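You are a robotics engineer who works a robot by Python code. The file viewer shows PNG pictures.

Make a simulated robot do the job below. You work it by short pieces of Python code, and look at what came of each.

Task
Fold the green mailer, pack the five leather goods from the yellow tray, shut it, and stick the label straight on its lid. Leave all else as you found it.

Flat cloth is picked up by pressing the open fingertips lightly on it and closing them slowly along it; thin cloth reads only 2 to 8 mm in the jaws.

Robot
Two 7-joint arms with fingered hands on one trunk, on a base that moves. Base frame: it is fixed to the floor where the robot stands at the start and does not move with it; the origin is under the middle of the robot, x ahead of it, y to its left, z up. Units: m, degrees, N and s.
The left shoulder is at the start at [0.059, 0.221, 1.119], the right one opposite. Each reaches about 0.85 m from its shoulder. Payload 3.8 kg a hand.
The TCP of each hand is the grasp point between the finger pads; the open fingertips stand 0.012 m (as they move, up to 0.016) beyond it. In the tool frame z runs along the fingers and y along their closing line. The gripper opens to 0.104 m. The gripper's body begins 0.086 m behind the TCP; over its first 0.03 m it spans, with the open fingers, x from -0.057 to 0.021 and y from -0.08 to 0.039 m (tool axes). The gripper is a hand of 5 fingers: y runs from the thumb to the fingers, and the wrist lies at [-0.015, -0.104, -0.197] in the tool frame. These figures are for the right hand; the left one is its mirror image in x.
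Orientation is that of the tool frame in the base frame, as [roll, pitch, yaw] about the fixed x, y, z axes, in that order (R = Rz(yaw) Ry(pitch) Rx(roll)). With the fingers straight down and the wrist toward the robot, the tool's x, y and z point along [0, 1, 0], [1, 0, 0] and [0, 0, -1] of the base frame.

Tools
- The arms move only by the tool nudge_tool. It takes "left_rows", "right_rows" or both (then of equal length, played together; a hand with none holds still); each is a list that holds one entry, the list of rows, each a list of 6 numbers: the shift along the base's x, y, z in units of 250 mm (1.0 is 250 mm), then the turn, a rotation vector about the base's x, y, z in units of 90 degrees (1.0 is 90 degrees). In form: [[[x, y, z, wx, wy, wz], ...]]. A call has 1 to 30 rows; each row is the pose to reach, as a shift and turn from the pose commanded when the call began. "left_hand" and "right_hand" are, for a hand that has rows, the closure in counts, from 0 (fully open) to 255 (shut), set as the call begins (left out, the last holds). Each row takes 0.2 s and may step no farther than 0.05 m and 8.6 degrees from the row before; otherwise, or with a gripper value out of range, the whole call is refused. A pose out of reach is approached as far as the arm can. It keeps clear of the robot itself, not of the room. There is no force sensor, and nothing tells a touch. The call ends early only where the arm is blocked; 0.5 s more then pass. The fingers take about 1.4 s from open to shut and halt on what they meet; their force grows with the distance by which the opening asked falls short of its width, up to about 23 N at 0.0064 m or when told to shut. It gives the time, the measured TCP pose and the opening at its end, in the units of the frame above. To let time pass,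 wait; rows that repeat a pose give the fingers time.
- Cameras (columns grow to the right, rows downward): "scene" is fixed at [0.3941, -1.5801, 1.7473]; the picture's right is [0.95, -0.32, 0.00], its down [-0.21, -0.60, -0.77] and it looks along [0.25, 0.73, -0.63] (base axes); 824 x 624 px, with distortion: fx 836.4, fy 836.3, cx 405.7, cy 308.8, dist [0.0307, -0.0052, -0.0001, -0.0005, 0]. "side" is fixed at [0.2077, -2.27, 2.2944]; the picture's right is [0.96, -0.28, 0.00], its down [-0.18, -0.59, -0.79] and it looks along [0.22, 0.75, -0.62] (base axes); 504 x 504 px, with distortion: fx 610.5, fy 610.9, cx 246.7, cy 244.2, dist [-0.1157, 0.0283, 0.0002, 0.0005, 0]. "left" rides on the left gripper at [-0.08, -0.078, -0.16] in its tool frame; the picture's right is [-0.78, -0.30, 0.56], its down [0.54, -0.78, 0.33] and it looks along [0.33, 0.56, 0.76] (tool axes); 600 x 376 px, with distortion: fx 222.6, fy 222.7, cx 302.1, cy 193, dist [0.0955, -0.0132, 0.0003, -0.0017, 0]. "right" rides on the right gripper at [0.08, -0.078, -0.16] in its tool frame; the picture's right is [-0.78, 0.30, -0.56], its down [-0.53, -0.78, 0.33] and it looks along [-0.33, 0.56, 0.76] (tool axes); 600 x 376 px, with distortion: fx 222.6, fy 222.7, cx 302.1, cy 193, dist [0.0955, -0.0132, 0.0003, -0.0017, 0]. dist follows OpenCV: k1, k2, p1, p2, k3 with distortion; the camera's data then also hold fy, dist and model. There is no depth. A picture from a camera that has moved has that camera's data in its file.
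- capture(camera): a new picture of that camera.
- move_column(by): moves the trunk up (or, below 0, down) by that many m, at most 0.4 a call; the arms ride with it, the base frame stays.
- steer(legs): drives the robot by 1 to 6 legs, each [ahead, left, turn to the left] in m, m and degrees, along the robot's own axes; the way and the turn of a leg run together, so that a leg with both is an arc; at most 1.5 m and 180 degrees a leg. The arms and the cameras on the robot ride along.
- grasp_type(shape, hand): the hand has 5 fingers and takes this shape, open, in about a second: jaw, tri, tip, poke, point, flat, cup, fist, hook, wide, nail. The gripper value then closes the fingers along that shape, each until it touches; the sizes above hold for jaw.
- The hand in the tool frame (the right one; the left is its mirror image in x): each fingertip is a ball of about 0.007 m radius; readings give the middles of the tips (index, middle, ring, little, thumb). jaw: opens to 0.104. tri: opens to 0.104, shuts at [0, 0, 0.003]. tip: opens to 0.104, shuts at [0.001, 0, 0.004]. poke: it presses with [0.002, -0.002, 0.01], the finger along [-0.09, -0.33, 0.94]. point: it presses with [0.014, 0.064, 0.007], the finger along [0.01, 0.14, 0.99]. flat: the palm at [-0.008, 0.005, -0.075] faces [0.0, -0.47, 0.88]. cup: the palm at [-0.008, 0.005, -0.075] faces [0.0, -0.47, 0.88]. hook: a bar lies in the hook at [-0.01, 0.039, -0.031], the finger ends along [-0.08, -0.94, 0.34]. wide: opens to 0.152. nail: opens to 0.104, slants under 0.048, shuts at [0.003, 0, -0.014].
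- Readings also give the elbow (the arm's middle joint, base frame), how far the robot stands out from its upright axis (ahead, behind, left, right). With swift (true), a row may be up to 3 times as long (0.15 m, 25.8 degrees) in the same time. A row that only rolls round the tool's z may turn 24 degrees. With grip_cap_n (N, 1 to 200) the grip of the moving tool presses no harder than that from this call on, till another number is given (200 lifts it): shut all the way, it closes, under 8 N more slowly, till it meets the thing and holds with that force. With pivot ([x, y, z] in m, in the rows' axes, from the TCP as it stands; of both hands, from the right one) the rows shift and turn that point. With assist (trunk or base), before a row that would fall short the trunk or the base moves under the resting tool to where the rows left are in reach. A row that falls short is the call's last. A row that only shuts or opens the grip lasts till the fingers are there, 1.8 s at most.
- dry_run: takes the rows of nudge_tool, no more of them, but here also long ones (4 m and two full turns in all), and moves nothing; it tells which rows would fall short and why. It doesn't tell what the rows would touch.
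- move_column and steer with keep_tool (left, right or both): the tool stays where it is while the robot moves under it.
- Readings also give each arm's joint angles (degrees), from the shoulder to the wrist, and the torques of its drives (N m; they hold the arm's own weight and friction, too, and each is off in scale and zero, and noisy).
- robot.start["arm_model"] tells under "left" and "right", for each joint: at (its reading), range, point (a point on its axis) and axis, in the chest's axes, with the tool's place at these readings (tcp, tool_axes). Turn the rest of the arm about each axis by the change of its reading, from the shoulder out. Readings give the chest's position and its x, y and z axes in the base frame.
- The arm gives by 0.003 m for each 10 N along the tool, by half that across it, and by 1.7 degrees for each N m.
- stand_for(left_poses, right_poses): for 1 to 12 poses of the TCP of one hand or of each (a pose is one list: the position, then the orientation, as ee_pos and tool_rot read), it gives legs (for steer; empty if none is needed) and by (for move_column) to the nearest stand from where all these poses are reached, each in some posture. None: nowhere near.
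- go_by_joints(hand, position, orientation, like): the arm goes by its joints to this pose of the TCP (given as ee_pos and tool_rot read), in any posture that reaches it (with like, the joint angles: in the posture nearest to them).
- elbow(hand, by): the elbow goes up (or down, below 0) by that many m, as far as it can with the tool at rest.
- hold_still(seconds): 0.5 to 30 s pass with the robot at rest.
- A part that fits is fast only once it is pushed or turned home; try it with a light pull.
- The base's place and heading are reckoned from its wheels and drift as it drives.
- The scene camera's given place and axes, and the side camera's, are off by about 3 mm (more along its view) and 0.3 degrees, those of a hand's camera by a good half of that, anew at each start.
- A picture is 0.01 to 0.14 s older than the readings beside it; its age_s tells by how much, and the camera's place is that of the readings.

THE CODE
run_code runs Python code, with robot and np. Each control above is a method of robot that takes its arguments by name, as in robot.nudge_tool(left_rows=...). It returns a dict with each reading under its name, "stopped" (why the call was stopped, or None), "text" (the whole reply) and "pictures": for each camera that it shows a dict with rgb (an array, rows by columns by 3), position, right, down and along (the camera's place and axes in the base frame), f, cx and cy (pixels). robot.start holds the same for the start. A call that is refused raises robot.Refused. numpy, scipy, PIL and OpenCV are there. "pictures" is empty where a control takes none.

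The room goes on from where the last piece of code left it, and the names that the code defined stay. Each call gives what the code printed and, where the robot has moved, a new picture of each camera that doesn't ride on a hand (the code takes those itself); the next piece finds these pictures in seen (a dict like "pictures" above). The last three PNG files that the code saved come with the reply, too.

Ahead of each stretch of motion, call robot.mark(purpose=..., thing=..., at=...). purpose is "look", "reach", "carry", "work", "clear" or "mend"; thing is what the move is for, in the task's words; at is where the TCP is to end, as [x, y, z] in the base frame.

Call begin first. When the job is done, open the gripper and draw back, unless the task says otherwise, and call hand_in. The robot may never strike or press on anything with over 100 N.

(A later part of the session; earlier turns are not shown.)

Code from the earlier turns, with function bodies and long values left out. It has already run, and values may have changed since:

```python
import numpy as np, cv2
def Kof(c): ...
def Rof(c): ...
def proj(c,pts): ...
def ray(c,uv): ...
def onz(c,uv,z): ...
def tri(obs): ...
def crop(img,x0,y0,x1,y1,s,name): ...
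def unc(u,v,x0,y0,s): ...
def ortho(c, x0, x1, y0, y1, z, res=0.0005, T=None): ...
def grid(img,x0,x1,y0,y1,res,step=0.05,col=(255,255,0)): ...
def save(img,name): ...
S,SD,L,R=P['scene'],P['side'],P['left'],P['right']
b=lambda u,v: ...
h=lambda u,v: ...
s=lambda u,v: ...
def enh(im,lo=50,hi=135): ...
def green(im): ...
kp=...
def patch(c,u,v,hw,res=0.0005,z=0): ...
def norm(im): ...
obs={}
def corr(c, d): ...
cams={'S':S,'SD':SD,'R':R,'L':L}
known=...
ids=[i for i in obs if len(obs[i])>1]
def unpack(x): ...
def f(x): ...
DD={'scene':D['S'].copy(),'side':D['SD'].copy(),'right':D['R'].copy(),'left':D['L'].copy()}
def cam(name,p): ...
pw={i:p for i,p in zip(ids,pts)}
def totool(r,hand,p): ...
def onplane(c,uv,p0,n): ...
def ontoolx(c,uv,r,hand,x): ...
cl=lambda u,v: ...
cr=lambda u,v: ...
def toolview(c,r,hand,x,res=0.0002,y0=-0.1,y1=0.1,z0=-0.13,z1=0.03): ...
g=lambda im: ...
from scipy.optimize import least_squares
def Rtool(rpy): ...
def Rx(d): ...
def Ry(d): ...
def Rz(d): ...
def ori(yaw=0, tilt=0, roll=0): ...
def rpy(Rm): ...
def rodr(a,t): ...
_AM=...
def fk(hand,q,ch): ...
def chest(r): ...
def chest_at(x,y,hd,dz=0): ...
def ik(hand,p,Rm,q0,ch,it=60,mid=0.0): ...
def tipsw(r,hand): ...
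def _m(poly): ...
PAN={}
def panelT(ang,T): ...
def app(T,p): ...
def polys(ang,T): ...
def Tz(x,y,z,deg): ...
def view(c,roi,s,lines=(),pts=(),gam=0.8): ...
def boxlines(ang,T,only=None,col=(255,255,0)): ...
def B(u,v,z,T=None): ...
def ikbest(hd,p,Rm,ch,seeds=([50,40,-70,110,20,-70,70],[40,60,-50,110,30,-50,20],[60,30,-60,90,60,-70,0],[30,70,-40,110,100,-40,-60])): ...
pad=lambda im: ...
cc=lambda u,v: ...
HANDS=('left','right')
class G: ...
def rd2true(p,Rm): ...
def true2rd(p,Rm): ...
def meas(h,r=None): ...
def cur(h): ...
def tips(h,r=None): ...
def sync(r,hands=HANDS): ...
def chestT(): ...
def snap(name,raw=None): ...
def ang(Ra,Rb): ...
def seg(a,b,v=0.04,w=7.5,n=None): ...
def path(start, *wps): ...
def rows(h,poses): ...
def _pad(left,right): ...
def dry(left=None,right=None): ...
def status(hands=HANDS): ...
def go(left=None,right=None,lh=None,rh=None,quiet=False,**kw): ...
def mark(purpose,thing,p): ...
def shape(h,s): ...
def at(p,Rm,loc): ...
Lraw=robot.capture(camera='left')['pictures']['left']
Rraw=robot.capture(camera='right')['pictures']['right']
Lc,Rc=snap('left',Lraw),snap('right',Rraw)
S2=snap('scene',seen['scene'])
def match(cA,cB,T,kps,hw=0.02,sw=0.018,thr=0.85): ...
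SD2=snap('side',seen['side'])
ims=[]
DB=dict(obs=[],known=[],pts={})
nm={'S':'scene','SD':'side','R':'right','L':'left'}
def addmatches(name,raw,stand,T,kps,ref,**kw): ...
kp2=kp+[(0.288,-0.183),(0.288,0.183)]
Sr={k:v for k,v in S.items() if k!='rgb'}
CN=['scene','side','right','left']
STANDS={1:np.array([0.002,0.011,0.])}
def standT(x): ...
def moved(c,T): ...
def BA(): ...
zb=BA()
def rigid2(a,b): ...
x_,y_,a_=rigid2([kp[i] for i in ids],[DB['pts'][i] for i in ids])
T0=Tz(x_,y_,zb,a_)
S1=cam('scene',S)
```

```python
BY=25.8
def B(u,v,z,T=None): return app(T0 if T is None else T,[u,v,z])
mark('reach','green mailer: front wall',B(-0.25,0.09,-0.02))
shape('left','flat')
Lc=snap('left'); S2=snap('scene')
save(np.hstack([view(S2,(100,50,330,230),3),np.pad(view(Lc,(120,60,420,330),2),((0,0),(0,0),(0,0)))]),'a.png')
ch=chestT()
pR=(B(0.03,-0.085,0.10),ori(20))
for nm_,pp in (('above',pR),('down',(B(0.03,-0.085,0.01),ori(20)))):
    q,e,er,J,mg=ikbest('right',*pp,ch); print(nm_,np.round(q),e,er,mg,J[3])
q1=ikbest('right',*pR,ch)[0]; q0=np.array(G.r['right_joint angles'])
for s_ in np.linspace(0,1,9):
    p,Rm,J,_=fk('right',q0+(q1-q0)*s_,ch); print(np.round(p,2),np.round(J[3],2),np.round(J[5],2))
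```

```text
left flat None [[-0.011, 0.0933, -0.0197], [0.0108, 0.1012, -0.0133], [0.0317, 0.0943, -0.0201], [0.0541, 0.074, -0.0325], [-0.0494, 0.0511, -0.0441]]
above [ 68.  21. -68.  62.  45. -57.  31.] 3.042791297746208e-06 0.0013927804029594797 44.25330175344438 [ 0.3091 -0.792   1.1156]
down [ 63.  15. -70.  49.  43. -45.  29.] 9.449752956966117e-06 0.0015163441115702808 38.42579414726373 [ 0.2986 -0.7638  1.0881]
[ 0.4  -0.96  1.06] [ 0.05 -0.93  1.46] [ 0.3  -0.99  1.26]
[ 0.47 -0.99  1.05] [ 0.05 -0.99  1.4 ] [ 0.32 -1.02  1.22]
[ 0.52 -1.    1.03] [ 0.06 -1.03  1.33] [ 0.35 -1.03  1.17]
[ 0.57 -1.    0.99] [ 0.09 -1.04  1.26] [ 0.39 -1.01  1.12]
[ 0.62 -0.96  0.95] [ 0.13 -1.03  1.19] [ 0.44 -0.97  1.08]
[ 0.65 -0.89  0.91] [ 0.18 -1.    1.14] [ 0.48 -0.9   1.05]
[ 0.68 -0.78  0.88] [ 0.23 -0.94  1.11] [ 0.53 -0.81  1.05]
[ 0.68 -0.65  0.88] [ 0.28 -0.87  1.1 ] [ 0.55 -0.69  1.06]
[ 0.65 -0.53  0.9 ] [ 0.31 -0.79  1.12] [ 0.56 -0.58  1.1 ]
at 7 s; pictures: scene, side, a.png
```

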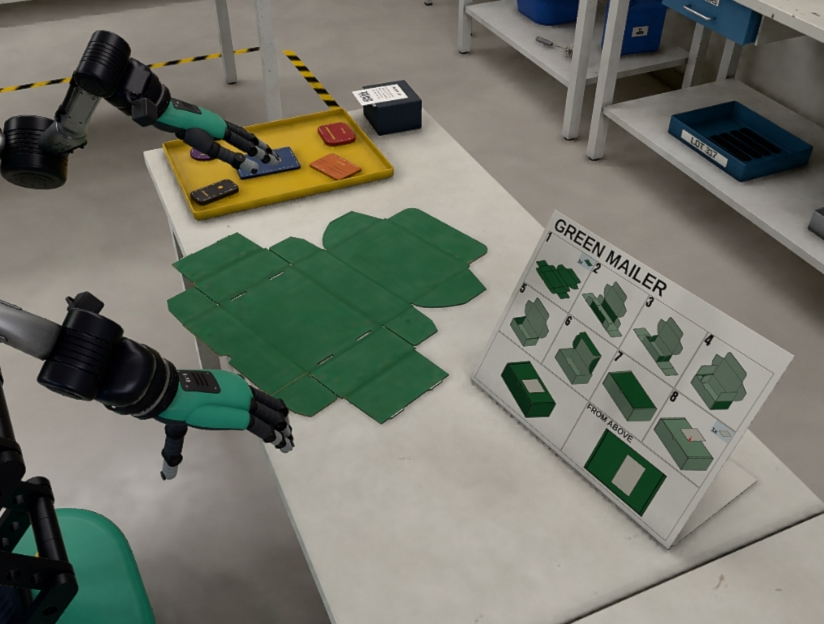

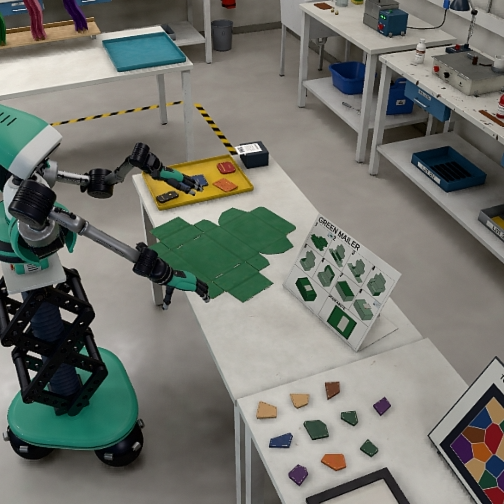

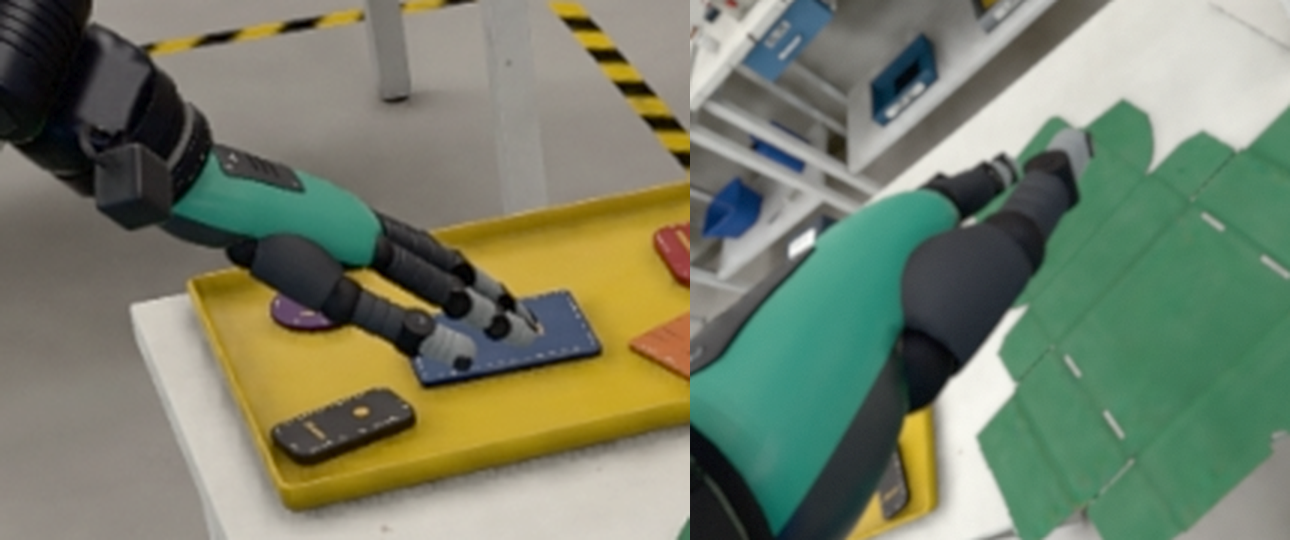

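```python
src4='''
from matplotlib.path import Path as MPath
''' if False else ''
src4+='''
MCP=np.array([[0.011,0.029,-0.077],[-0.010,0.031,-0.080],[-0.029,0.027,-0.081],[-0.047,0.018,-0.084]])
FN=['idx','mid','ring','lit','th']
def handballs(h,tp):
    sg=np.array([1 if h=='right' else -1,1,1.]); tp=np.array(tp)*sg; out=[]
    def cap(a,b,r0,r1,nm,n=4):
        for k in range(n+1): out.append((*(a+(b-a)*k/n),r0+(r1-r0)*k/n,nm))
    for i in range(4):
        a,b=MCP[i],tp[i]; L1,L2=((0.046,0.0385),(0.052,0.044),(0.049,0.042),(0.040,0.037))[i]
        d=np.linalg.norm(b-a); e=(b-a)/d; n=np.cross(e,[1,0,0]); n/=np.linalg.norm(n); d=min(d,L1+L2-1e-5)
        x=(L1*L1-L2*L2+d*d)/(2*d); pip=a+e*x+n*np.sqrt(max(L1*L1-x*x,0)); dip=pip+(b-pip)*0.63+n*0.08*np.sqrt(max(L1*L1-x*x,0))
        cap(a,pip,.0105,.0095,FN[i]+'1',5); cap(pip,dip,.009,.008,FN[i]+'2',3); cap(dip,b,.008,.0072,FN[i]+'3',2)
    a=np.array([0.006,-0.028,-0.097]); b=tp[4]; e=b-a; n=np.cross([1,0,0],e); n/=np.linalg.norm(n); bend=np.sqrt(max(0.108**2-e@e,0))*0.3
    m=a+e*0.48+n*bend; ip=a+e*0.82+n*bend*0.75
    cap(a,m,.017,.013,'th1',5); cap(m,ip,.011,.0095,'th2',4); cap(ip,b,.0085,.008,'th3',3)
    w=np.array([-0.015,-0.104,-0.197]); ax=np.array([0,.602,.799]); hb=w+ax*0.088
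    for i in range(4): cap(MCP[i]-[0,.008,.008],hb+[(0.018,0.006,-0.006,-0.018)[i],0,0],.015,.02,'palm',6)
    cap(hb-ax*0.025,w,.038,.05,'wrist',3); out.append((0.08,-0.082,-0.168,0.025,'cam'))
    a=np.array([o[:4] for o in out]); a[:,:3]*=sg; return a,np.array([o[4] for o in out])
def polydist(P2,poly):
    poly=np.array(poly); a=poly; b=np.roll(poly,-1,0); ab=b-a; t=np.clip(((P2[:,None]-a)*ab).sum(2)/(ab*ab).sum(1),0,1)
    d=np.linalg.norm(P2[:,None]-a-t[...,None]*ab,axis=2).min(1)
    x,y=P2[:,0:1],P2[:,1:2]; ins=(((a[:,1]>y)!=(b[:,1]>y))&(x<ab[:,0]*(y-a[:,1])/(ab[:,1]+1e-12)+a[:,0])).sum(1)%2==1
    return np.where(ins,0,d)
ZT=0.799; TH=0.0022
EP=np.array([0.452,-0.6202]); EN=np.array([np.cos(np.radians(4.3)),np.sin(np.radians(4.3))])
def clear(hb,pose,ang_,T,names=None):
    a,nm=hb; W=a[:,:3]@pose[1].T+pose[0]; out={}; Ts=panelT(ang_,T)
    for n in (names or PAN):
        q=(W-Ts[n][:3,3])@Ts[n][:3,:3]; d=np.hypot(polydist(q[:,:2],PAN[n][0]),np.maximum(abs(q[:,2]+TH/2)-TH/2,0))-a[:,3]; i=d.argmin(); out[n]=(d[i],nm[i])
    if names is None:
        s=(W[:,:2]-EP)@EN; d=np.hypot(np.maximum(-s,0),np.maximum(np.maximum(W[:,2]-ZT,ZT-0.03-W[:,2]),0))-a[:,3]; i=d.argmin(); out['table']=(d[i],nm[i])
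    return out
def near(c,lim=0.012): return ' '.join('%s:%s %.0f'%(k,v[1],v[0]*1e3) for k,v in sorted(c.items(),key=lambda kv:kv[1][0]) if v[0]<lim)
def hh(hbA,pA,hbB,pB):
    A=hbA[0][:,:3]@pA[1].T+pA[0]; Bq=hbB[0][:,:3]@pB[1].T+pB[0]; d=np.linalg.norm(A[:,None]-Bq,axis=2)-hbA[0][:,3:4]-hbB[0][:,3]; i,j=np.unravel_index(d.argmin(),d.shape); return round(d[i,j],3),str(hbA[1][i]),str(hbB[1][j])
JO=np.array([[0.006,0.059,0.003],[-0.011,0.059,0.004],[-0.028,0.06,0],[-0.043,0.057,-0.019],[0,-0.06,0.002]]); JS=np.array([[0.006,0.007,0.004],[-0.011,0.007,0.004],[-0.027,0.008,0],[-0.042,0.01,-0.012],[0,-0.008,0.003]])
def jawtips(h,c): 
    t=JO+(JS-JO)*c/255.; return t*[1 if h=='right' else -1,1,1]
def trace(h,poses,q0=None,every=1,ch=None,show=True):
    q=np.array(G.r[h+'_joint angles'] if q0 is None else q0,float); ch=ch or chestT(); rg=_AM[h]['rng']; Js=[]
    for i,(p,Rm) in enumerate(poses):
        q,e,er,J=ik(h,p,Rm,q,ch,30,0.05); Js.append(J)
        if show and (i%every==0 or i==len(poses)-1): print(i,np.round(q).astype(int),'err %.3f %.1f'%(e,er),'elb',np.round(J[3],2),'wr',np.round(J[5],2))
    return q,Js
def drawballs(im,c,roi,s,hb,pose,col=(255,0,255)):
    W=hb[0][:,:3]@pose[1].T+pose[0]; uv=(proj(c,W)-roi[:2]+.5)*s-.5; rr=hb[0][:,3]/((W-c['position'])@c['along'])*c['f']*s
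    for a,r in zip(uv,rr):
        if np.isfinite(a).all(): cv2.circle(im,tuple(np.int32(a)),int(r),col,1,cv2.LINE_AA)
    return im
'''
open('u4.py','w').write(src4); exec(src4)
FLAT=np.array(G.r['left_fingertips']); hbF=handballs('left',FLAT)
roi=(60,30,330,230); A=drawballs(view(S2,roi,2.6),S2,roi,2.6,hbF,meas('left')); roi=(50,300,320,500); Bm=drawballs(view(S2,roi,2.6),S2,roi,2.6,handballs('right',G.r['right_fingertips']),meas('right'))
save(np.hstack([A,Bm]),'a.png')
MID=FLAT[1]
def frontpose(th,r=0.060,v=0.075,yaw=0,tilt=12,off=0.0095):
    t=np.radians(th); u=-0.082-r*np.cos(t)-off*np.sin(t); z=r*np.sin(t)-off*np.cos(t); return at(B(u,v,z),ori(yaw,tilt),MID)
def pushed(hb,pose,name,ang_,T,lo=-20,hi=179,lim=0.0,names=None):
    for a in np.arange(hi,lo,-1.0):
        if min(v[0] for v in clear(hb,pose,{**ang_,name:a},T,names or [name]).values())<lim: return a+1
    return lo
hold=(B(0.03,-0.085,0.011),ori(20)); hbH=handballs('right',jawtips('right',210))
arc=[frontpose(th,r=np.interp(th,[-25,0,30,125],[0.068,0.064,0.056,0.056]),yaw=np.interp(th,[0,90],[0,15]),tilt=np.interp(th,[30,125],[12,0])) for th in (-25,-12,0,15,30,45,60,75,90,105,115,125)]
for p in arc:
    a=max(pushed(hbF,p,'front',{},T0),0); print(a,near(clear(hbF,p,{'front':a},T0)),'|',hh(hbF,p,hbH,hold),near(clear(hbH,hold,{'front':a},T0),0.02))
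pre=path(cur('left'),at(B(-0.20,0.075,0.05),ori(0,10),MID),at(B(-0.19,0.075,-0.035),ori(0,12),MID),arc[0])
trace('left',pre+arc,every=3); dry(left=pre+arc)
```

```text
0 front:ring1 3 efL:lit2 3 table:mid3 6 | (np.float64(0.203), 'mid3', 'th2') base:mid3 -0 table:mid3 2 outR:ring3 9
5.0 front:ring2 0 efL:lit2 1 table:mid3 9 | (np.float64(0.203), 'mid3', 'th2') base:mid3 -0 table:mid3 2 outR:ring3 9
14.0 front:ring2 0 efL:lit3 2 table:mid3 10 | (np.float64(0.194), 'mid3', 'cam') base:mid3 -0 table:mid3 2 outR:ring3 9
25.0 front:ring2 1 efL:lit3 2 table:mid3 9 | (np.float64(0.179), 'idx3', 'cam') base:mid3 -0 table:mid3 2 outR:ring3 9
36.0 front:ring2 1 efL:lit3 3 | (np.float64(0.164), 'idx3', 'cam') base:mid3 -0 table:mid3 2 outR:ring3 9
48.0 front:ring3 0 efL:lit3 5 | (np.float64(0.149), 'idx3', 'cam') base:mid3 -0 table:mid3 2 outR:ring3 9
62.0 front:ring3 1 efL:lit3 10 | (np.float64(0.134), 'idx3', 'cam') base:mid3 -0 table:mid3 2 outR:ring3 9
75.0 front:mid3 0 | (np.float64(0.12), 'idx2', 'cam') base:mid3 -0 table:mid3 2 outR:ring3 9
90.0 front:mid3 0 | (np.float64(0.107), 'idx2', 'cam') base:mid3 -0 table:mid3 2 outR:ring3 9
105.0 front:mid3 0 | (np.float64(0.097), 'idx1', 'cam') base:mid3 -0 table:mid3 2 outR:ring3 9
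115.0 front:mid3 0 | (np.float64(0.092), 'idx1', 'cam') base:mid3 -0 table:mid3 2 outR:ring3 9
125.0 front:mid3 0 | (np.float64(0.088), 'idx1', 'cam') base:mid3 -0 table:mid3 2 outR:ring3 9
0 [  61    5  -50  106   20 -113   55] err 0.000 0.0 elb [ 0.22 -0.27  1.08] wr [ 0.34 -0.51  1.28]
3 [  53   20  -65  122   18 -104   68] err 0.000 0.0 elb [ 0.18 -0.21  1.05] wr [ 0.27 -0.5   1.18]
6 [ 43  30 -80 129   1 -94  76] err 0.000 0.0 elb [ 0.12 -0.17  1.03] wr [ 0.2  -0.49  1.08]
9 [ 30  35 -87 123 -19 -81  82] err 0.000 0.0 elb [ 0.06 -0.16  1.  ] wr [ 0.14 -0.48  0.97]
12 [ 27  33 -82 107 -22 -65  83] err 0.000 0.0 elb [ 0.05 -0.17  0.99] wr [ 0.19 -0.45  0.9 ]
15 [ 24  34 -78 113 -21 -68  79] err 0.000 0.0 elb [ 0.04 -0.16  0.99] wr [ 0.18 -0.45  0.93]
18 [ 23  29 -70 117 -17 -80  74] err 0.000 0.0 elb [ 0.05 -0.19  0.98] wr [ 0.2  -0.48  0.98]
21 [ 26  21 -61 113  -9 -90  68] err 0.000 0.0 elb [ 0.07 -0.22  0.97] wr [ 0.26 -0.49  1.02]
24 [ 29  19 -56 108  -1 -89  63] err 0.000 0.0 elb [ 0.09 -0.22  0.98] wr [ 0.3  -0.47  1.04]
dry: every row is in reach
left fingertips at the last pose, as now bent (base frame): [[0.498, -0.455, 0.86], [0.5, -0.431, 0.854], [0.488, -0.413, 0.86], [0.463, -0.397, 0.873], [0.468, -0.502, 0.884]]
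at 7 s; pictures: scene, side, a.png
```

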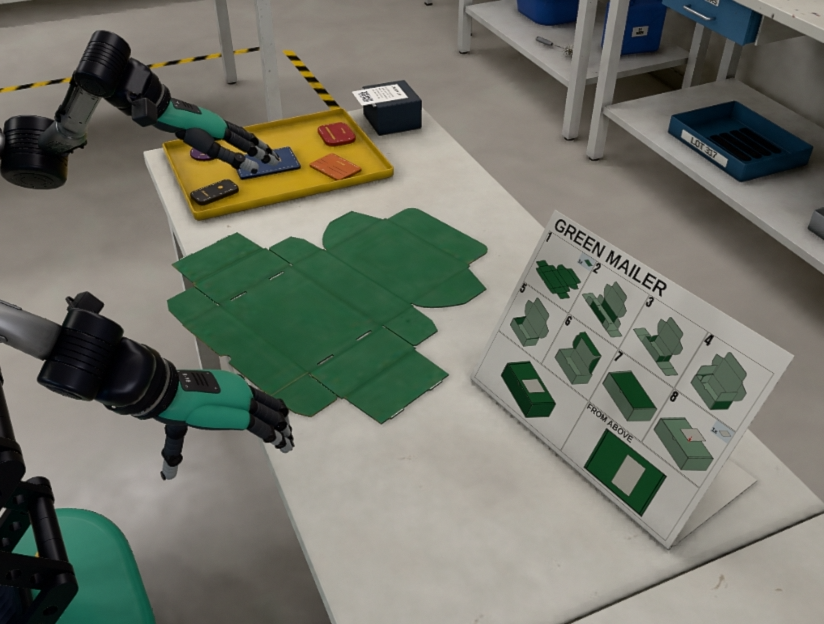

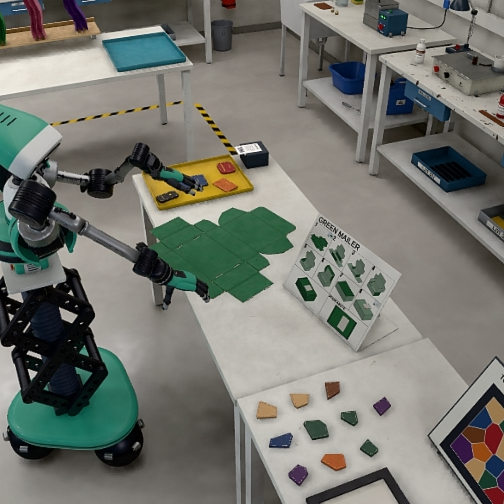

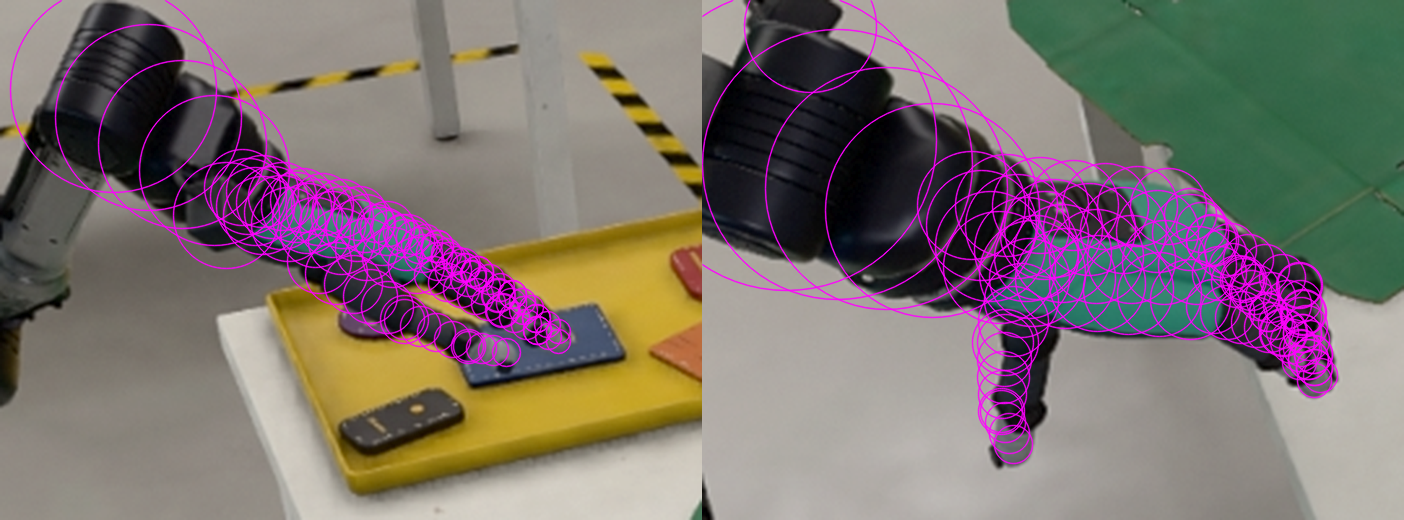

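```python
src4=src4.replace('0.108**2','0.1045**2'); exec(src4); hbF=handballs('left',FLAT)
def byjoints(h,pose,like):
    p,Rm=true2rd(*pose); r=robot.go_by_joints(hand=h,position=[float(x) for x in p],orientation=[float(x) for x in rpy(Rm)],like=[float(x) for x in like]); print(r['stopped']); sync(r,[h]); status([h]); return r
hold=(B(0.03,-0.085,0.011),ori(20))
mid=(np.array([0.585,-0.68,0.96]),ori(18)); q1=ikbest('right',*mid,chestT())[0]; print(q1)
mark('reach','green mailer',hold[0])
byjoints('right',mid,q1)
pre=path(cur('left'),at(B(-0.20,0.075,0.05),ori(0,10),MID),(*at(B(-0.19,0.075,-0.035),ori(0,12),MID),0.03),(*arc[0],0.015))
pr=path(cur('right'),(hold[0]+[-0.01,-0.02,0.06],ori(20),0.02),(hold[0]+[0,0,0.008],ori(20),0.012))
print(len(pre),len(pr))
go(left=pre,right=pr,rh=210)
print(G.r['right_fingertips'],G.r['chest position'],G.r['right_joint torques'])
Lc,Rc=snap('left'),snap('right')
save(np.vstack([view(Lc,(0,0,600,376),1.7,boxlines({},T0)),view(Rc,(0,0,600,376),1.7,boxlines({},T0))]),'a.png')
```

```text
[ 63.5038  54.5331 -62.5596  96.9395  54.0999 -61.9446  33.103 ]
None
  right t 10.2 p [ 0.5854 -0.68    0.9608] off mm [0. 0. 0.] deg 0.0 gap 0.1037 q [ 61  54 -60  97  53 -63  32]
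16 14
  left t 13.8 p [ 0.3328 -0.4688  0.7314] off mm [ 1.  -1.8  1.6] deg 0.6 gap 0.0 q [ 35  34 -90 108 -18 -68  89]
  right t 13.8 p [ 0.6494 -0.5266  0.8191] off mm [-0.9 -0.3 -1.1] deg 0.2 gap 0.0178 q [ 62  16 -67  51  41 -47  28]
[[0.0062, 0.0161, 0.0046], [-0.0107, 0.0156, 0.0043], [-0.0273, 0.0173, 0.001], [-0.0426, 0.0194, -0.0125], [-0.0002, -0.0167, 0.0033]] [-0.0347, -0.551, 1.2301] [14.04, 0.44, 5.77, 4.08, -0.42, 0.69, 0.01]
at 14 s; pictures: scene, side, a.png
```

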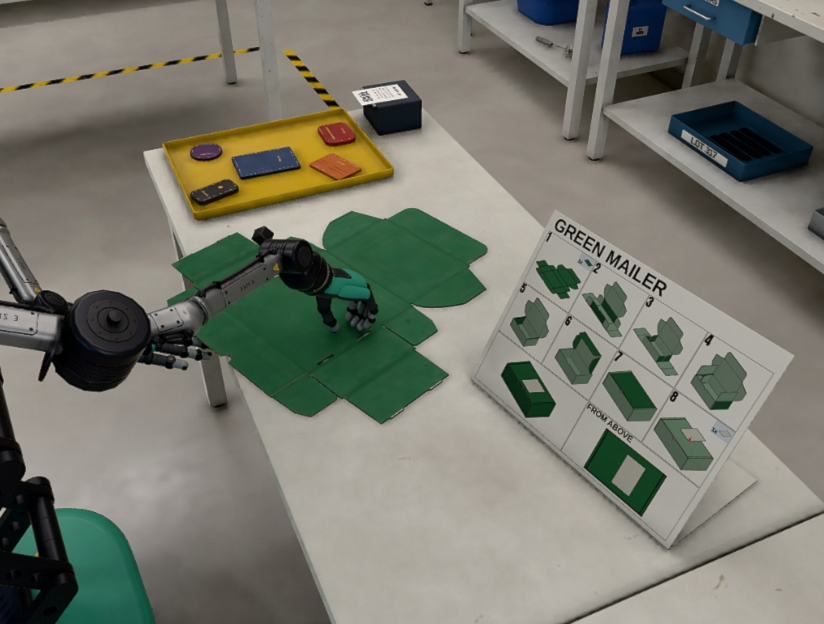

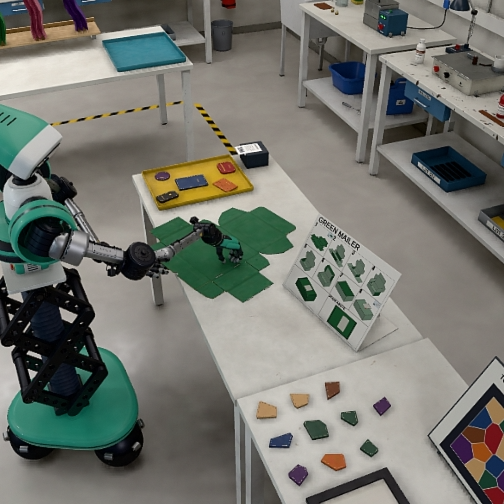

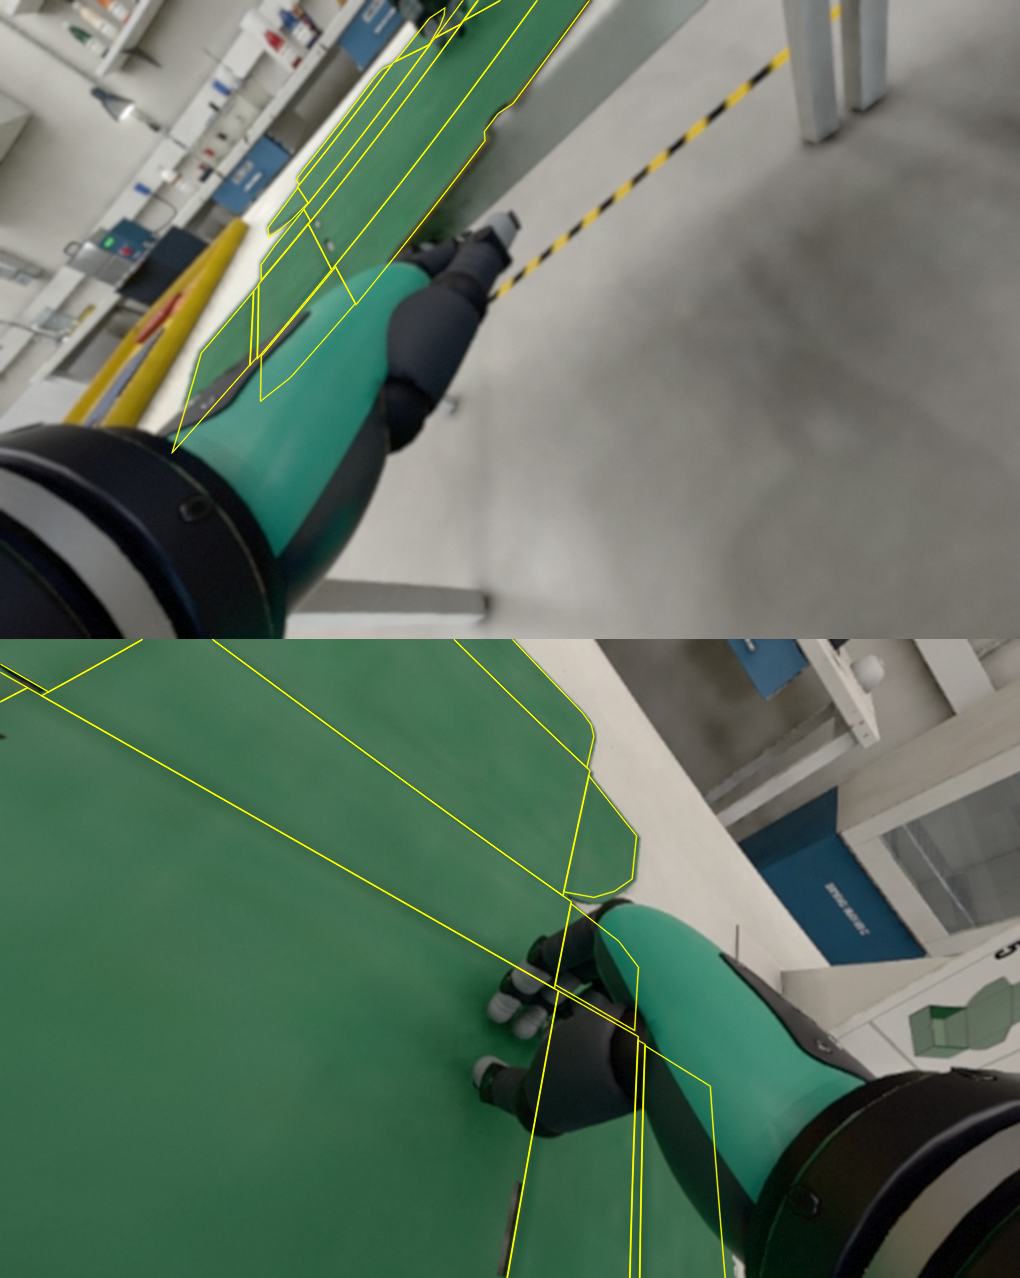

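```python
q0t=np.array(G.r['right_joint torques'])
p=hold[0].copy(); p[2]=0.8095
go(right=path(cur('right'),(p,ori(20),0.004)))
print(G.r['right_fingertips'],np.array(G.r['right_joint torques'])-q0t); status()
def force(h,dq):
    pp,RR,J,AX=fk(h,G.r[h+'_joint angles'],chestT()); Jm=np.cross(AX,pp-J); return np.linalg.lstsq(Jm,-np.array(dq),rcond=None)[0]
print('force on hand',force('right',np.array(G.r['right_joint torques'])-q0t))
```

```text
right t 14.6 p [ 0.6488 -0.5257  0.8143] off mm [-1.5  0.6  4.8] deg 0.4 gap 0.0182 q [ 62  15 -66  49  42 -46  28]
[[0.0062, 0.0161, 0.0046], [-0.0107, 0.0156, 0.0043], [-0.0273, 0.0173, 0.001], [-0.0426, 0.0194, -0.0125], [-0.0007, -0.0175, 0.0031]] [-4.85 -1.42 -2.85 -1.96  0.36 -0.39 -0.08]
  left t 14.6 p [ 0.3316 -0.4674  0.7318] off mm [-0.2 -0.4  2. ] deg 0.4 gap 0.0 q [ 35  34 -90 108 -18 -68  89]
  right t 14.6 p [ 0.6488 -0.5257  0.8143] off mm [-1.5  0.6  4.8] deg 0.4 gap 0.0182 q [ 62  15 -66  49  42 -46  28]
force on hand [-4.5479 -3.9268 11.624 ]
at 15 s; pictures: scene, side
```

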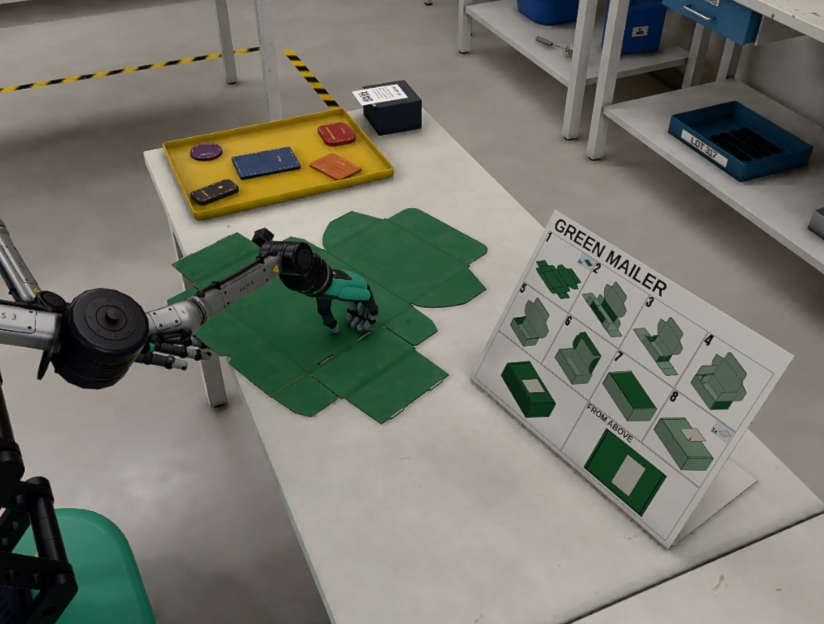

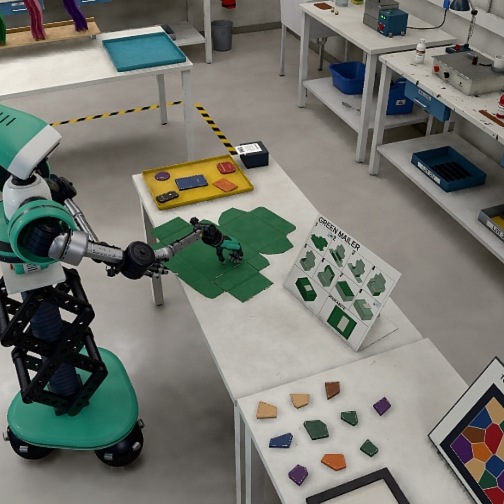

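```python
T0[2,3]=0.802; ZT=0.80
fp=lambda th:frontpose(th,r=np.interp(th,[-25,0,30,125],[0.068,0.064,0.056,0.056]),yaw=np.interp(th,[0,90],[0,15]),tilt=np.interp(th,[30,125],[12,0]))
mark('work','green mailer: front wall',fp(125)[0])
go(left=[fp(t) for t in (-14,-4,6,16,28,40,52,64,76,88,100,110,118,125)])
tq=np.array(G.r['left_joint torques']); print(tq,G.r['left_fingertips'])
Lc,Rc,S2=snap('left'),snap('right'),snap('scene')
save(np.vstack([view(Lc,(0,0,600,376),1.7,boxlines({'front':125},T0,['front','efL','efR','base'])),view(S2,(120,200,460,430),3,boxlines({'front':125},T0,['front','efL','efR','base']))]),'a.png')
```

```text
left t 17.9 p [ 0.4059 -0.4588  0.8421] off mm [-0.9 -1.7  2.1] deg 0.6 gap 0.0 q [ 45  26 -72 109  11 -88  78]
[ 8.29 -0.11  5.81  4.34 -1.97  1.23  0.14] [[-0.0109, 0.0939, -0.0208], [0.0104, 0.1073, -0.0206], [0.0333, 0.0976, -0.0241], [0.0553, 0.0745, -0.0349], [-0.0402, 0.0568, -0.0459]]
at 18 s; pictures: scene, side, a.png
```

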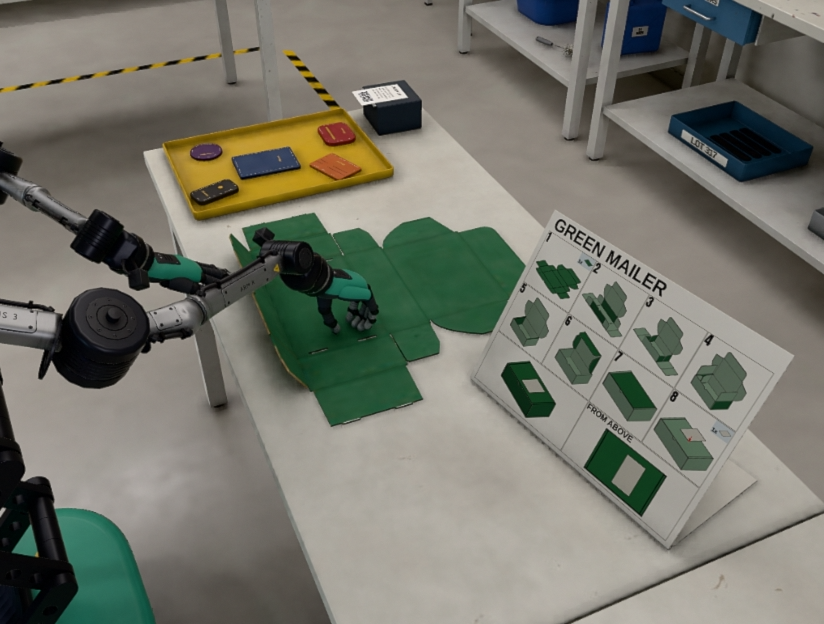

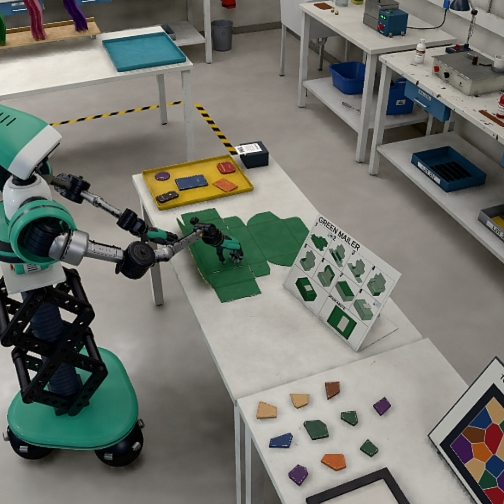

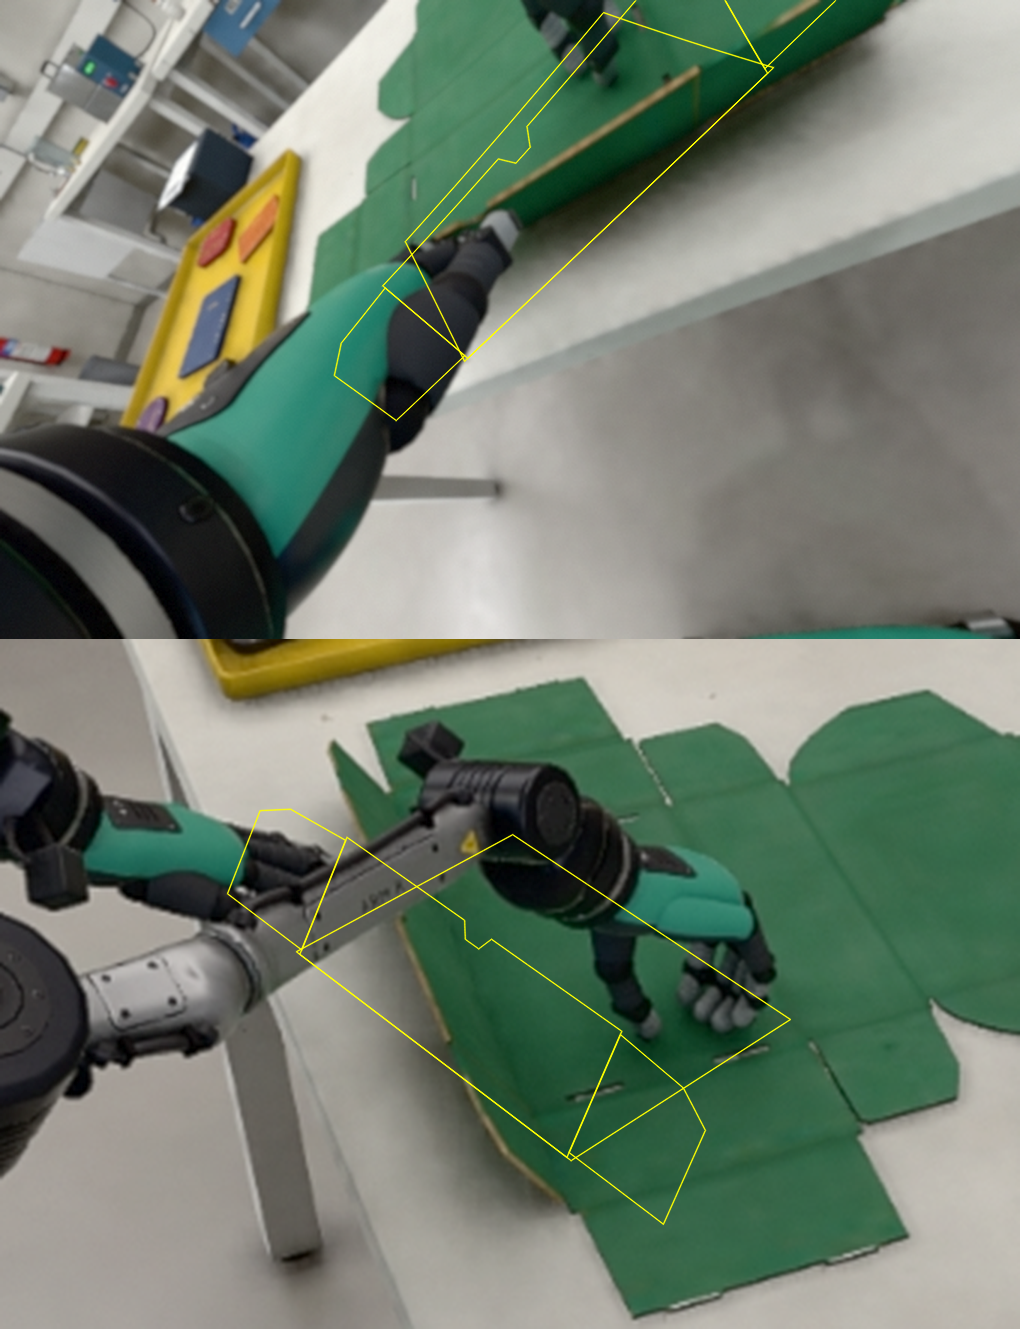

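```python
src5='''
from scipy.optimize import minimize
def greenmask(im):
    f=im.astype(np.float32)+4; r,g,b=f[...,0],f[...,1],f[...,2]
    return (g>1.25*r)&(g>1.12*b)&((b-r)<0.52*(g-r))
def robotmask(c,grow=0.006):
    m=np.zeros(c['rgb'].shape[:2],np.uint8); ch=chestT()
    for h in HANDS:
        hb=handballs(h,G.r[h+'_fingertips']); p,Rm=meas(h); W=hb[0][:,:3]@Rm.T+p; rr=hb[0][:,3].copy(); keep=np.linalg.norm(W-c['position'],axis=1)>rr+0.012
        J=fk(h,G.r[h+'_joint angles'],ch)[2]
        W=np.vstack([W[keep],np.linspace(J[5],J[3],14),np.linspace(J[3],J[1],10),J[3],J[5]]); rr=np.r_[rr[keep],np.full(14,0.034),np.full(10,0.045),0.062,0.05]
        uv=proj(c,W); dep=(W-c['position'])@c['along']
        for a,r,d,w in zip(uv,rr,dep,W):
            if np.isfinite(a).all() and d>0.02: cv2.circle(m,tuple(np.int32(a)),int((r+grow)/d*c['f'])+1,1,-1)
    return m>0
def silh(c,ang_,T):
    m=np.zeros(c['rgb'].shape[:2],np.uint8); Ts=panelT(ang_,T); sub=1 if c['f']>400 else 6
    for n in PAN:
        pl=np.array(PAN[n][0]); d=np.vstack([np.linspace(a,b,sub,endpoint=False) for a,b in zip(pl,np.roll(pl,-1,0))])
        uv=proj(c,app(Ts[n],np.c_[d,np.full(len(d),-0.0008)])); uv=uv[np.isfinite(uv).all(1)]
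        if len(uv)>2: cv2.fillPoly(m,[np.int32(np.clip(uv,-3000,3000)*16)],255,cv2.LINE_AA,4)
    return m
class BX: pass
BX.x=np.array([0.586,-0.463,25.8]); BX.a={}
def TB(x=None): 
    x=BX.x if x is None else x; return Tz(x[0],x[1],0.802,x[2])
def fit(cs,free=(),pose=True,x0=None,a0=None,commit=True):
    x0=np.array(BX.x if x0 is None else x0,float); a0=dict(BX.a if a0 is None else a0); data=[]
    for c in cs:
        g=greenmask(c['rgb']); rm=robotmask(c); gray=c['rgb'].astype(float).mean(2); near_=cv2.dilate(silh(c,a0,TB(x0)),np.ones((61,61),np.uint8))>0
        w=np.zeros(g.shape,np.float32); w[g&~rm&near_]=-1; w[(~g)&~rm&(gray>95)&(np.ptp(c['rgb'].astype(int),axis=2)<30)]=1
        if c['f']>700: w[cv2.fillPoly(np.zeros(g.shape,np.uint8),[np.int32([(556,207),(797,355),(670,551),(468,379)])],1)>0]=0
        elif c['f']>400: w[cv2.fillPoly(np.zeros(g.shape,np.uint8),[np.int32([(318,211),(403,274),(358,353),(281,285)])],1)>0]=0
        data.append((c,w))
    def un(z):
        x=x0+(z[:3]*[0.002,0.002,0.7] if pose else 0); a=dict(a0)
        for k,n in enumerate(free): a[n]=a0.get(n,0)+z[3*pose+k]*2
        return x,a
    def f(z):
        x,a=un(z); return sum(float((silh(c,a,TB(x))*w).sum())/255 for c,w in data)
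    z=np.zeros(3*pose+len(free)); best=f(z)
    for st_ in (4,2,1,0.5,0.25):
        for it in range(12):
            imp=False
            for k in range(len(z)):
                for sg in (1,-1):
                    while True:
                        z2=z.copy(); z2[k]+=sg*st_; v=f(z2)
                        if v<best-0.05: z,best,imp=z2,v,True
                        else: break
            if not imp: break
    x,a=un(z)
    if commit: BX.x,BX.a=x,a
    print('box',np.round(x,4),{k:round(float(v),1) for k,v in a.items()}); return x,a
def B(u,v,z,T=None): return app(TB() if T is None else T,[u,v,z])
def kfit(obs,free,pose=False,commit=True):
    # obs: (camera, panel, (u,v) on the flat blank, pixel)
    x0=BX.x.copy(); a0=dict(BX.a)
    def un(z):
        a=dict(a0); a.update({n:z[3+k] for k,n in enumerate(free)}); return (x0+z[:3]*[.001,.001,.3] if pose else x0),a
    def f(z):
        x,a=un(z); Ts=panelT(a,TB(x)); return np.concatenate([proj(c,app(Ts[n],[*uv,0]))[0]-px for c,n,uv,px in obs]+[z[:3]*0.02])
    s=least_squares(f,np.r_[0,0,0,[a0.get(n,0) for n in free]]); x,a=un(s.x)
    if commit: BX.x,BX.a=x,a
    print('box',np.round(x,4),{k:round(float(v),1) for k,v in a.items()},'res',np.round(s.fun[:-3],1)); return x,a
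def autoroi(c,m=25):
    uv=proj(c,np.vstack(list(polys(BX.a,TB()).values()))); H,W=c['rgb'].shape[:2]
    return (int(max(0,np.nanmin(uv[:,0])-m)),int(max(0,np.nanmin(uv[:,1])-m)),int(min(W,np.nanmax(uv[:,0])+m)),int(min(H,np.nanmax(uv[:,1])+m)))
def stack(ims,vert=True):
    if vert: w=max(i.shape[1] for i in ims); return np.vstack([np.pad(i,((0,0),(0,w-i.shape[1]),(0,0))) for i in ims])
    h=max(i.shape[0] for i in ims); return np.hstack([np.pad(i,((0,h-i.shape[0]),(0,0),(0,0))) for i in ims])
def looks():
    global Lc,Rc,S2,SD2
    Lc,Rc,S2,SD2=snap('left'),snap('right'),snap('scene'),snap('side')
def show(name='a.png',ov=True,only=None,s=1.25):
    ln=boxlines(BX.a,TB(),only) if ov else []; roi=autoroi(S2); sc=min(3.2,750/(roi[2]-roi[0]),940/(roi[3]-roi[1])); print('scene roi',roi,'scale %.3f'%sc)
    save(stack([stack([view(Lc,(0,0,600,376),s,ln),view(Rc,(0,0,600,376),s,ln)]),view(S2,roi,sc,ln)],False),name)
'''
open('u5.py','w').write(src5); exec(src5); looks()
fit([S2,SD2,Lc],['front'],x0=[0.635,-0.445,6],a0={'front':55})
show(); print(np.round(app(np.linalg.inv(TB()),tips('left')),4)); print(np.round(app(np.linalg.inv(TB()),tips('right')),4)); status()
d=np.abs(S2['rgb'].astype(int)-S['rgb'].astype(int)).sum(2); print('card diff',d[250:500,560:700].mean(), G.r['right_fingertips'],G.r['right_joint torques'])
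```

```text
box [ 0.63  -0.444  2.85 ] {'front': 62.5}
scene roi (204, 187, 564, 450) scale 2.083
[[-0.1306  0.0064  0.0608]
 [-0.1222  0.0301  0.0605]
 [-0.1366  0.0504  0.0639]
 [-0.164   0.0668  0.0746]
 [-0.1604 -0.0302  0.0861]]
[[ 0.03   -0.0714  0.0091]
 [ 0.036  -0.087   0.0101]
 [ 0.0412 -0.103   0.0124]
 [ 0.0477 -0.1171  0.0258]
 [-0.0012 -0.0875  0.0109]]
  left t 17.9 p [ 0.4059 -0.4588  0.8421] off mm [-0.9 -1.7  2.1] deg 0.6 gap 0.0 q [ 45  26 -72 109  11 -88  78]
  right t 17.9 p [ 0.6505 -0.5252  0.8156] off mm [0.2 1.1 6.1] deg 0.5 gap 0.0203 q [ 62  15 -66  49  42 -46  28]
card diff 20.123142857142856 [[0.0062, 0.0161, 0.0046], [-0.0105, 0.0172, 0.0035], [-0.0273, 0.0173, 0.001], [-0.0426, 0.0194, -0.0125], [0.0002, -0.0185, 0.0027]] [7.63, -0.27, 2.18, 1.62, 0.0, -0.66, -0.16]
at 18 s; pictures: a.png
```

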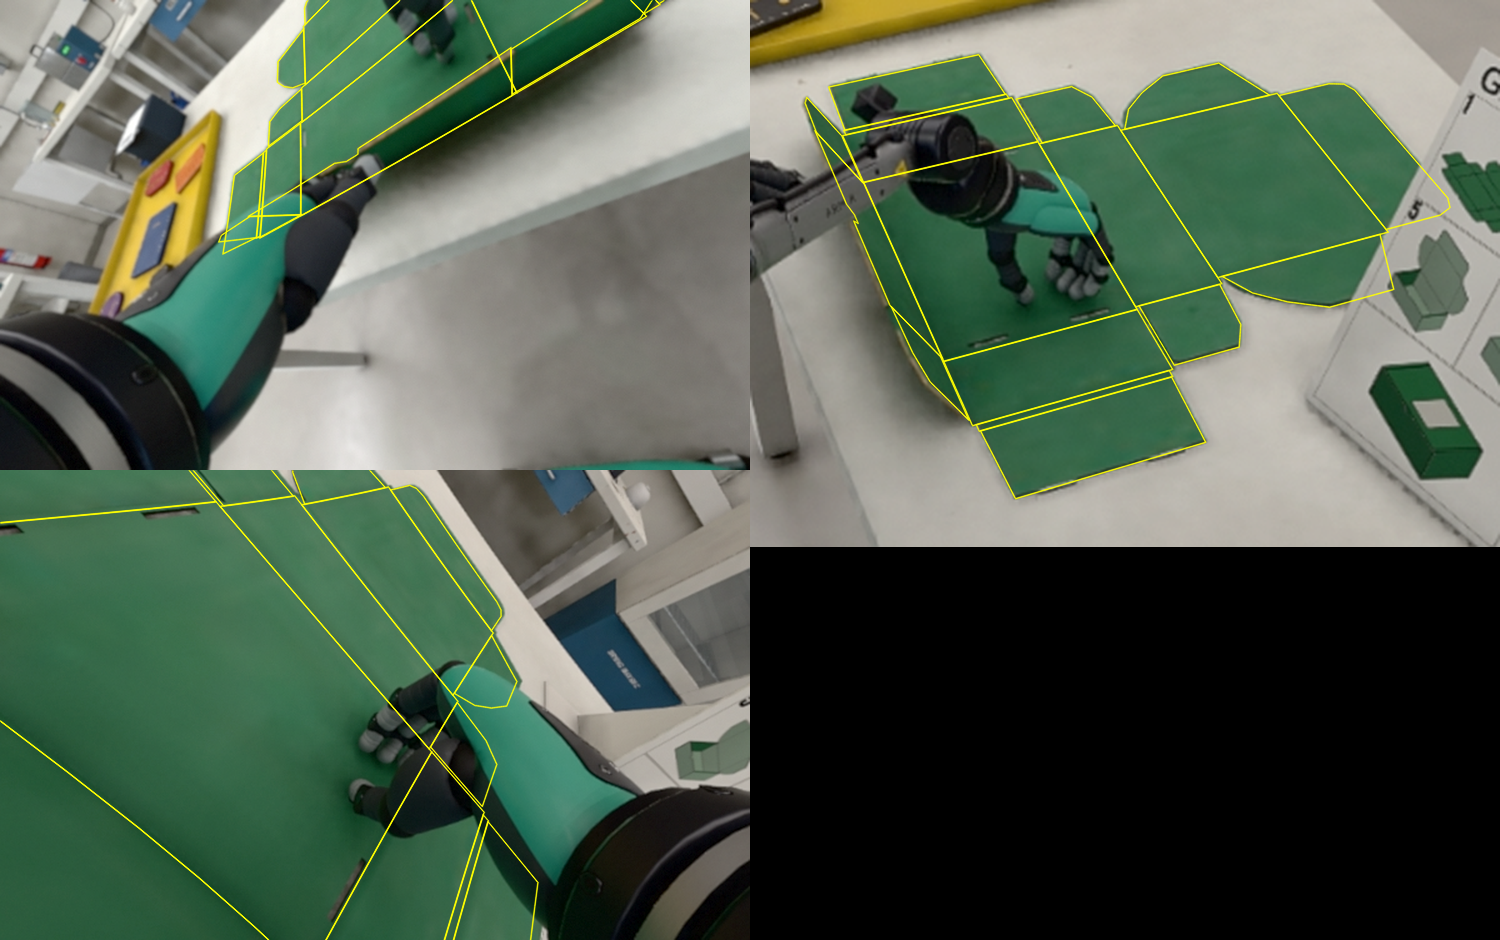

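```python
FLAT=np.array(G.r['left_fingertips']); hbF=handballs('left',FLAT); MID=FLAT[1]
def armballs(h,tp,pose,J):
    hb=handballs(h,tp); W=hb[0][:,:3]@pose[1].T+pose[0]
    return np.vstack([W,np.linspace(J[5],J[3],10),J[3]]),np.r_[hb[0][:,3],np.full(10,0.032),0.06],np.r_[hb[1],['fore']*10,['elbow']]
def both(lp,rp,ltp=None,rtp=None,angs=None,T=None,every=1,lim=0.012,ql=None,qr=None):
    lp=lp or [cur('left')]; rp=rp or [cur('right')]; lp,rp=_pad(lp,rp); T=TB() if T is None else T
    Q={'left':np.array(G.r['left_joint angles'] if ql is None else ql,float),'right':np.array(G.r['right_joint angles'] if qr is None else qr,float)}; ch=chestT()
    for i in range(len(lp)):
        a=BX.a if angs is None else (angs[min(i,len(angs)-1)] if isinstance(angs,list) else angs); AB={}; txt=''
        for h,ps,tp in (('left',lp,ltp),('right',rp,rtp)):
            tp=G.r[h+'_fingertips'] if tp is None else (tp(i) if callable(tp) else tp)
            Q[h],e,er,J=ik(h,*ps[i],Q[h],ch,40,0.05); AB[h]=armballs(h,tp,ps[i],J); rg=_AM[h]['rng']; mg=np.minimum(Q[h]-rg[:,0],rg[:,1]-Q[h])
            c=clear((np.c_[AB[h][0],AB[h][1]],AB[h][2]),(np.zeros(3),np.eye(3)),a,T)
            txt+=' %s[%s%s%s]'%(h[0].upper(),near(c,lim),' IKERR %.3f %.0f'%(e,er) if e>0.002 or er>1 else '',' j%d lim'%(mg.argmin()+1) if mg.min()<6 else '')
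        A,Bq=AB['left'],AB['right']; d=np.linalg.norm(A[0][:,None]-Bq[0],axis=2)-A[1][:,None]-Bq[1]; k,j=np.unravel_index(d.argmin(),d.shape)
        if i%every==0 or i==len(lp)-1: print(i,'hh %.0f %s/%s'%(d[k,j]*1e3,A[2][k],Bq[2][j]) if d[k,j]<0.05 else '',txt)
    print('end q',np.round(Q['left']).astype(int),np.round(Q['right']).astype(int)); return Q
fp=lambda th,v=-0.06:frontpose(th,r=0.062,v=v,yaw=-12,tilt=np.interp(th,[40,130],[15,12]),off=0.0095)
p1=path(cur('left'),(*fp(38,0.0),0.02),(*fp(38),0.025))
ths=(50,62,74,86,98,110,120,128)
both(p1+[fp(t) for t in ths],None,angs=[{'front':40}]*len(p1)+[{'front':t} for t in ths])
```

```text
0   L[front:idx3 1] R[base:idx3 -4 table:idx3 -2]
1   L[front:ring3 -4] R[base:idx3 -4 table:idx3 -2]
2   L[front:mid3 -8] R[base:idx3 -4 table:idx3 -2]
3   L[front:mid3 -2] R[base:idx3 -4 table:idx3 -2]
4   L[front:mid3 2] R[base:idx3 -4 table:idx3 -2]
5   L[front:mid3 2] R[base:idx3 -4 table:idx3 -2]
6   L[front:mid3 2] R[base:idx3 -4 table:idx3 -2]
7   L[front:mid3 0] R[base:idx3 -4 table:idx3 -2]
8   L[front:mid3 0] R[base:idx3 -4 table:idx3 -2]
9   L[front:mid3 0] R[base:idx3 -4 table:idx3 -2]
10   L[front:mid3 0] R[base:idx3 -4 table:idx3 -2]
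11   L[front:mid3 0] R[base:idx3 -4 table:idx3 -2]
12 hh 41 mid3/th1  L[front:mid3 0] R[base:idx3 -4 table:idx3 -2]
13 hh 32 mid3/th1  L[front:mid3 0] R[base:idx3 -4 table:idx3 -2]
14 hh 26 mid3/th1  L[front:mid3 0] R[base:idx3 -4 table:idx3 -2 front:th1 7]
end q [ 43  23 -71  94   6 -55  55] [ 61  15 -65  49  40 -46  27]
at 18 s; pictures: none, as the robot has not moved
```

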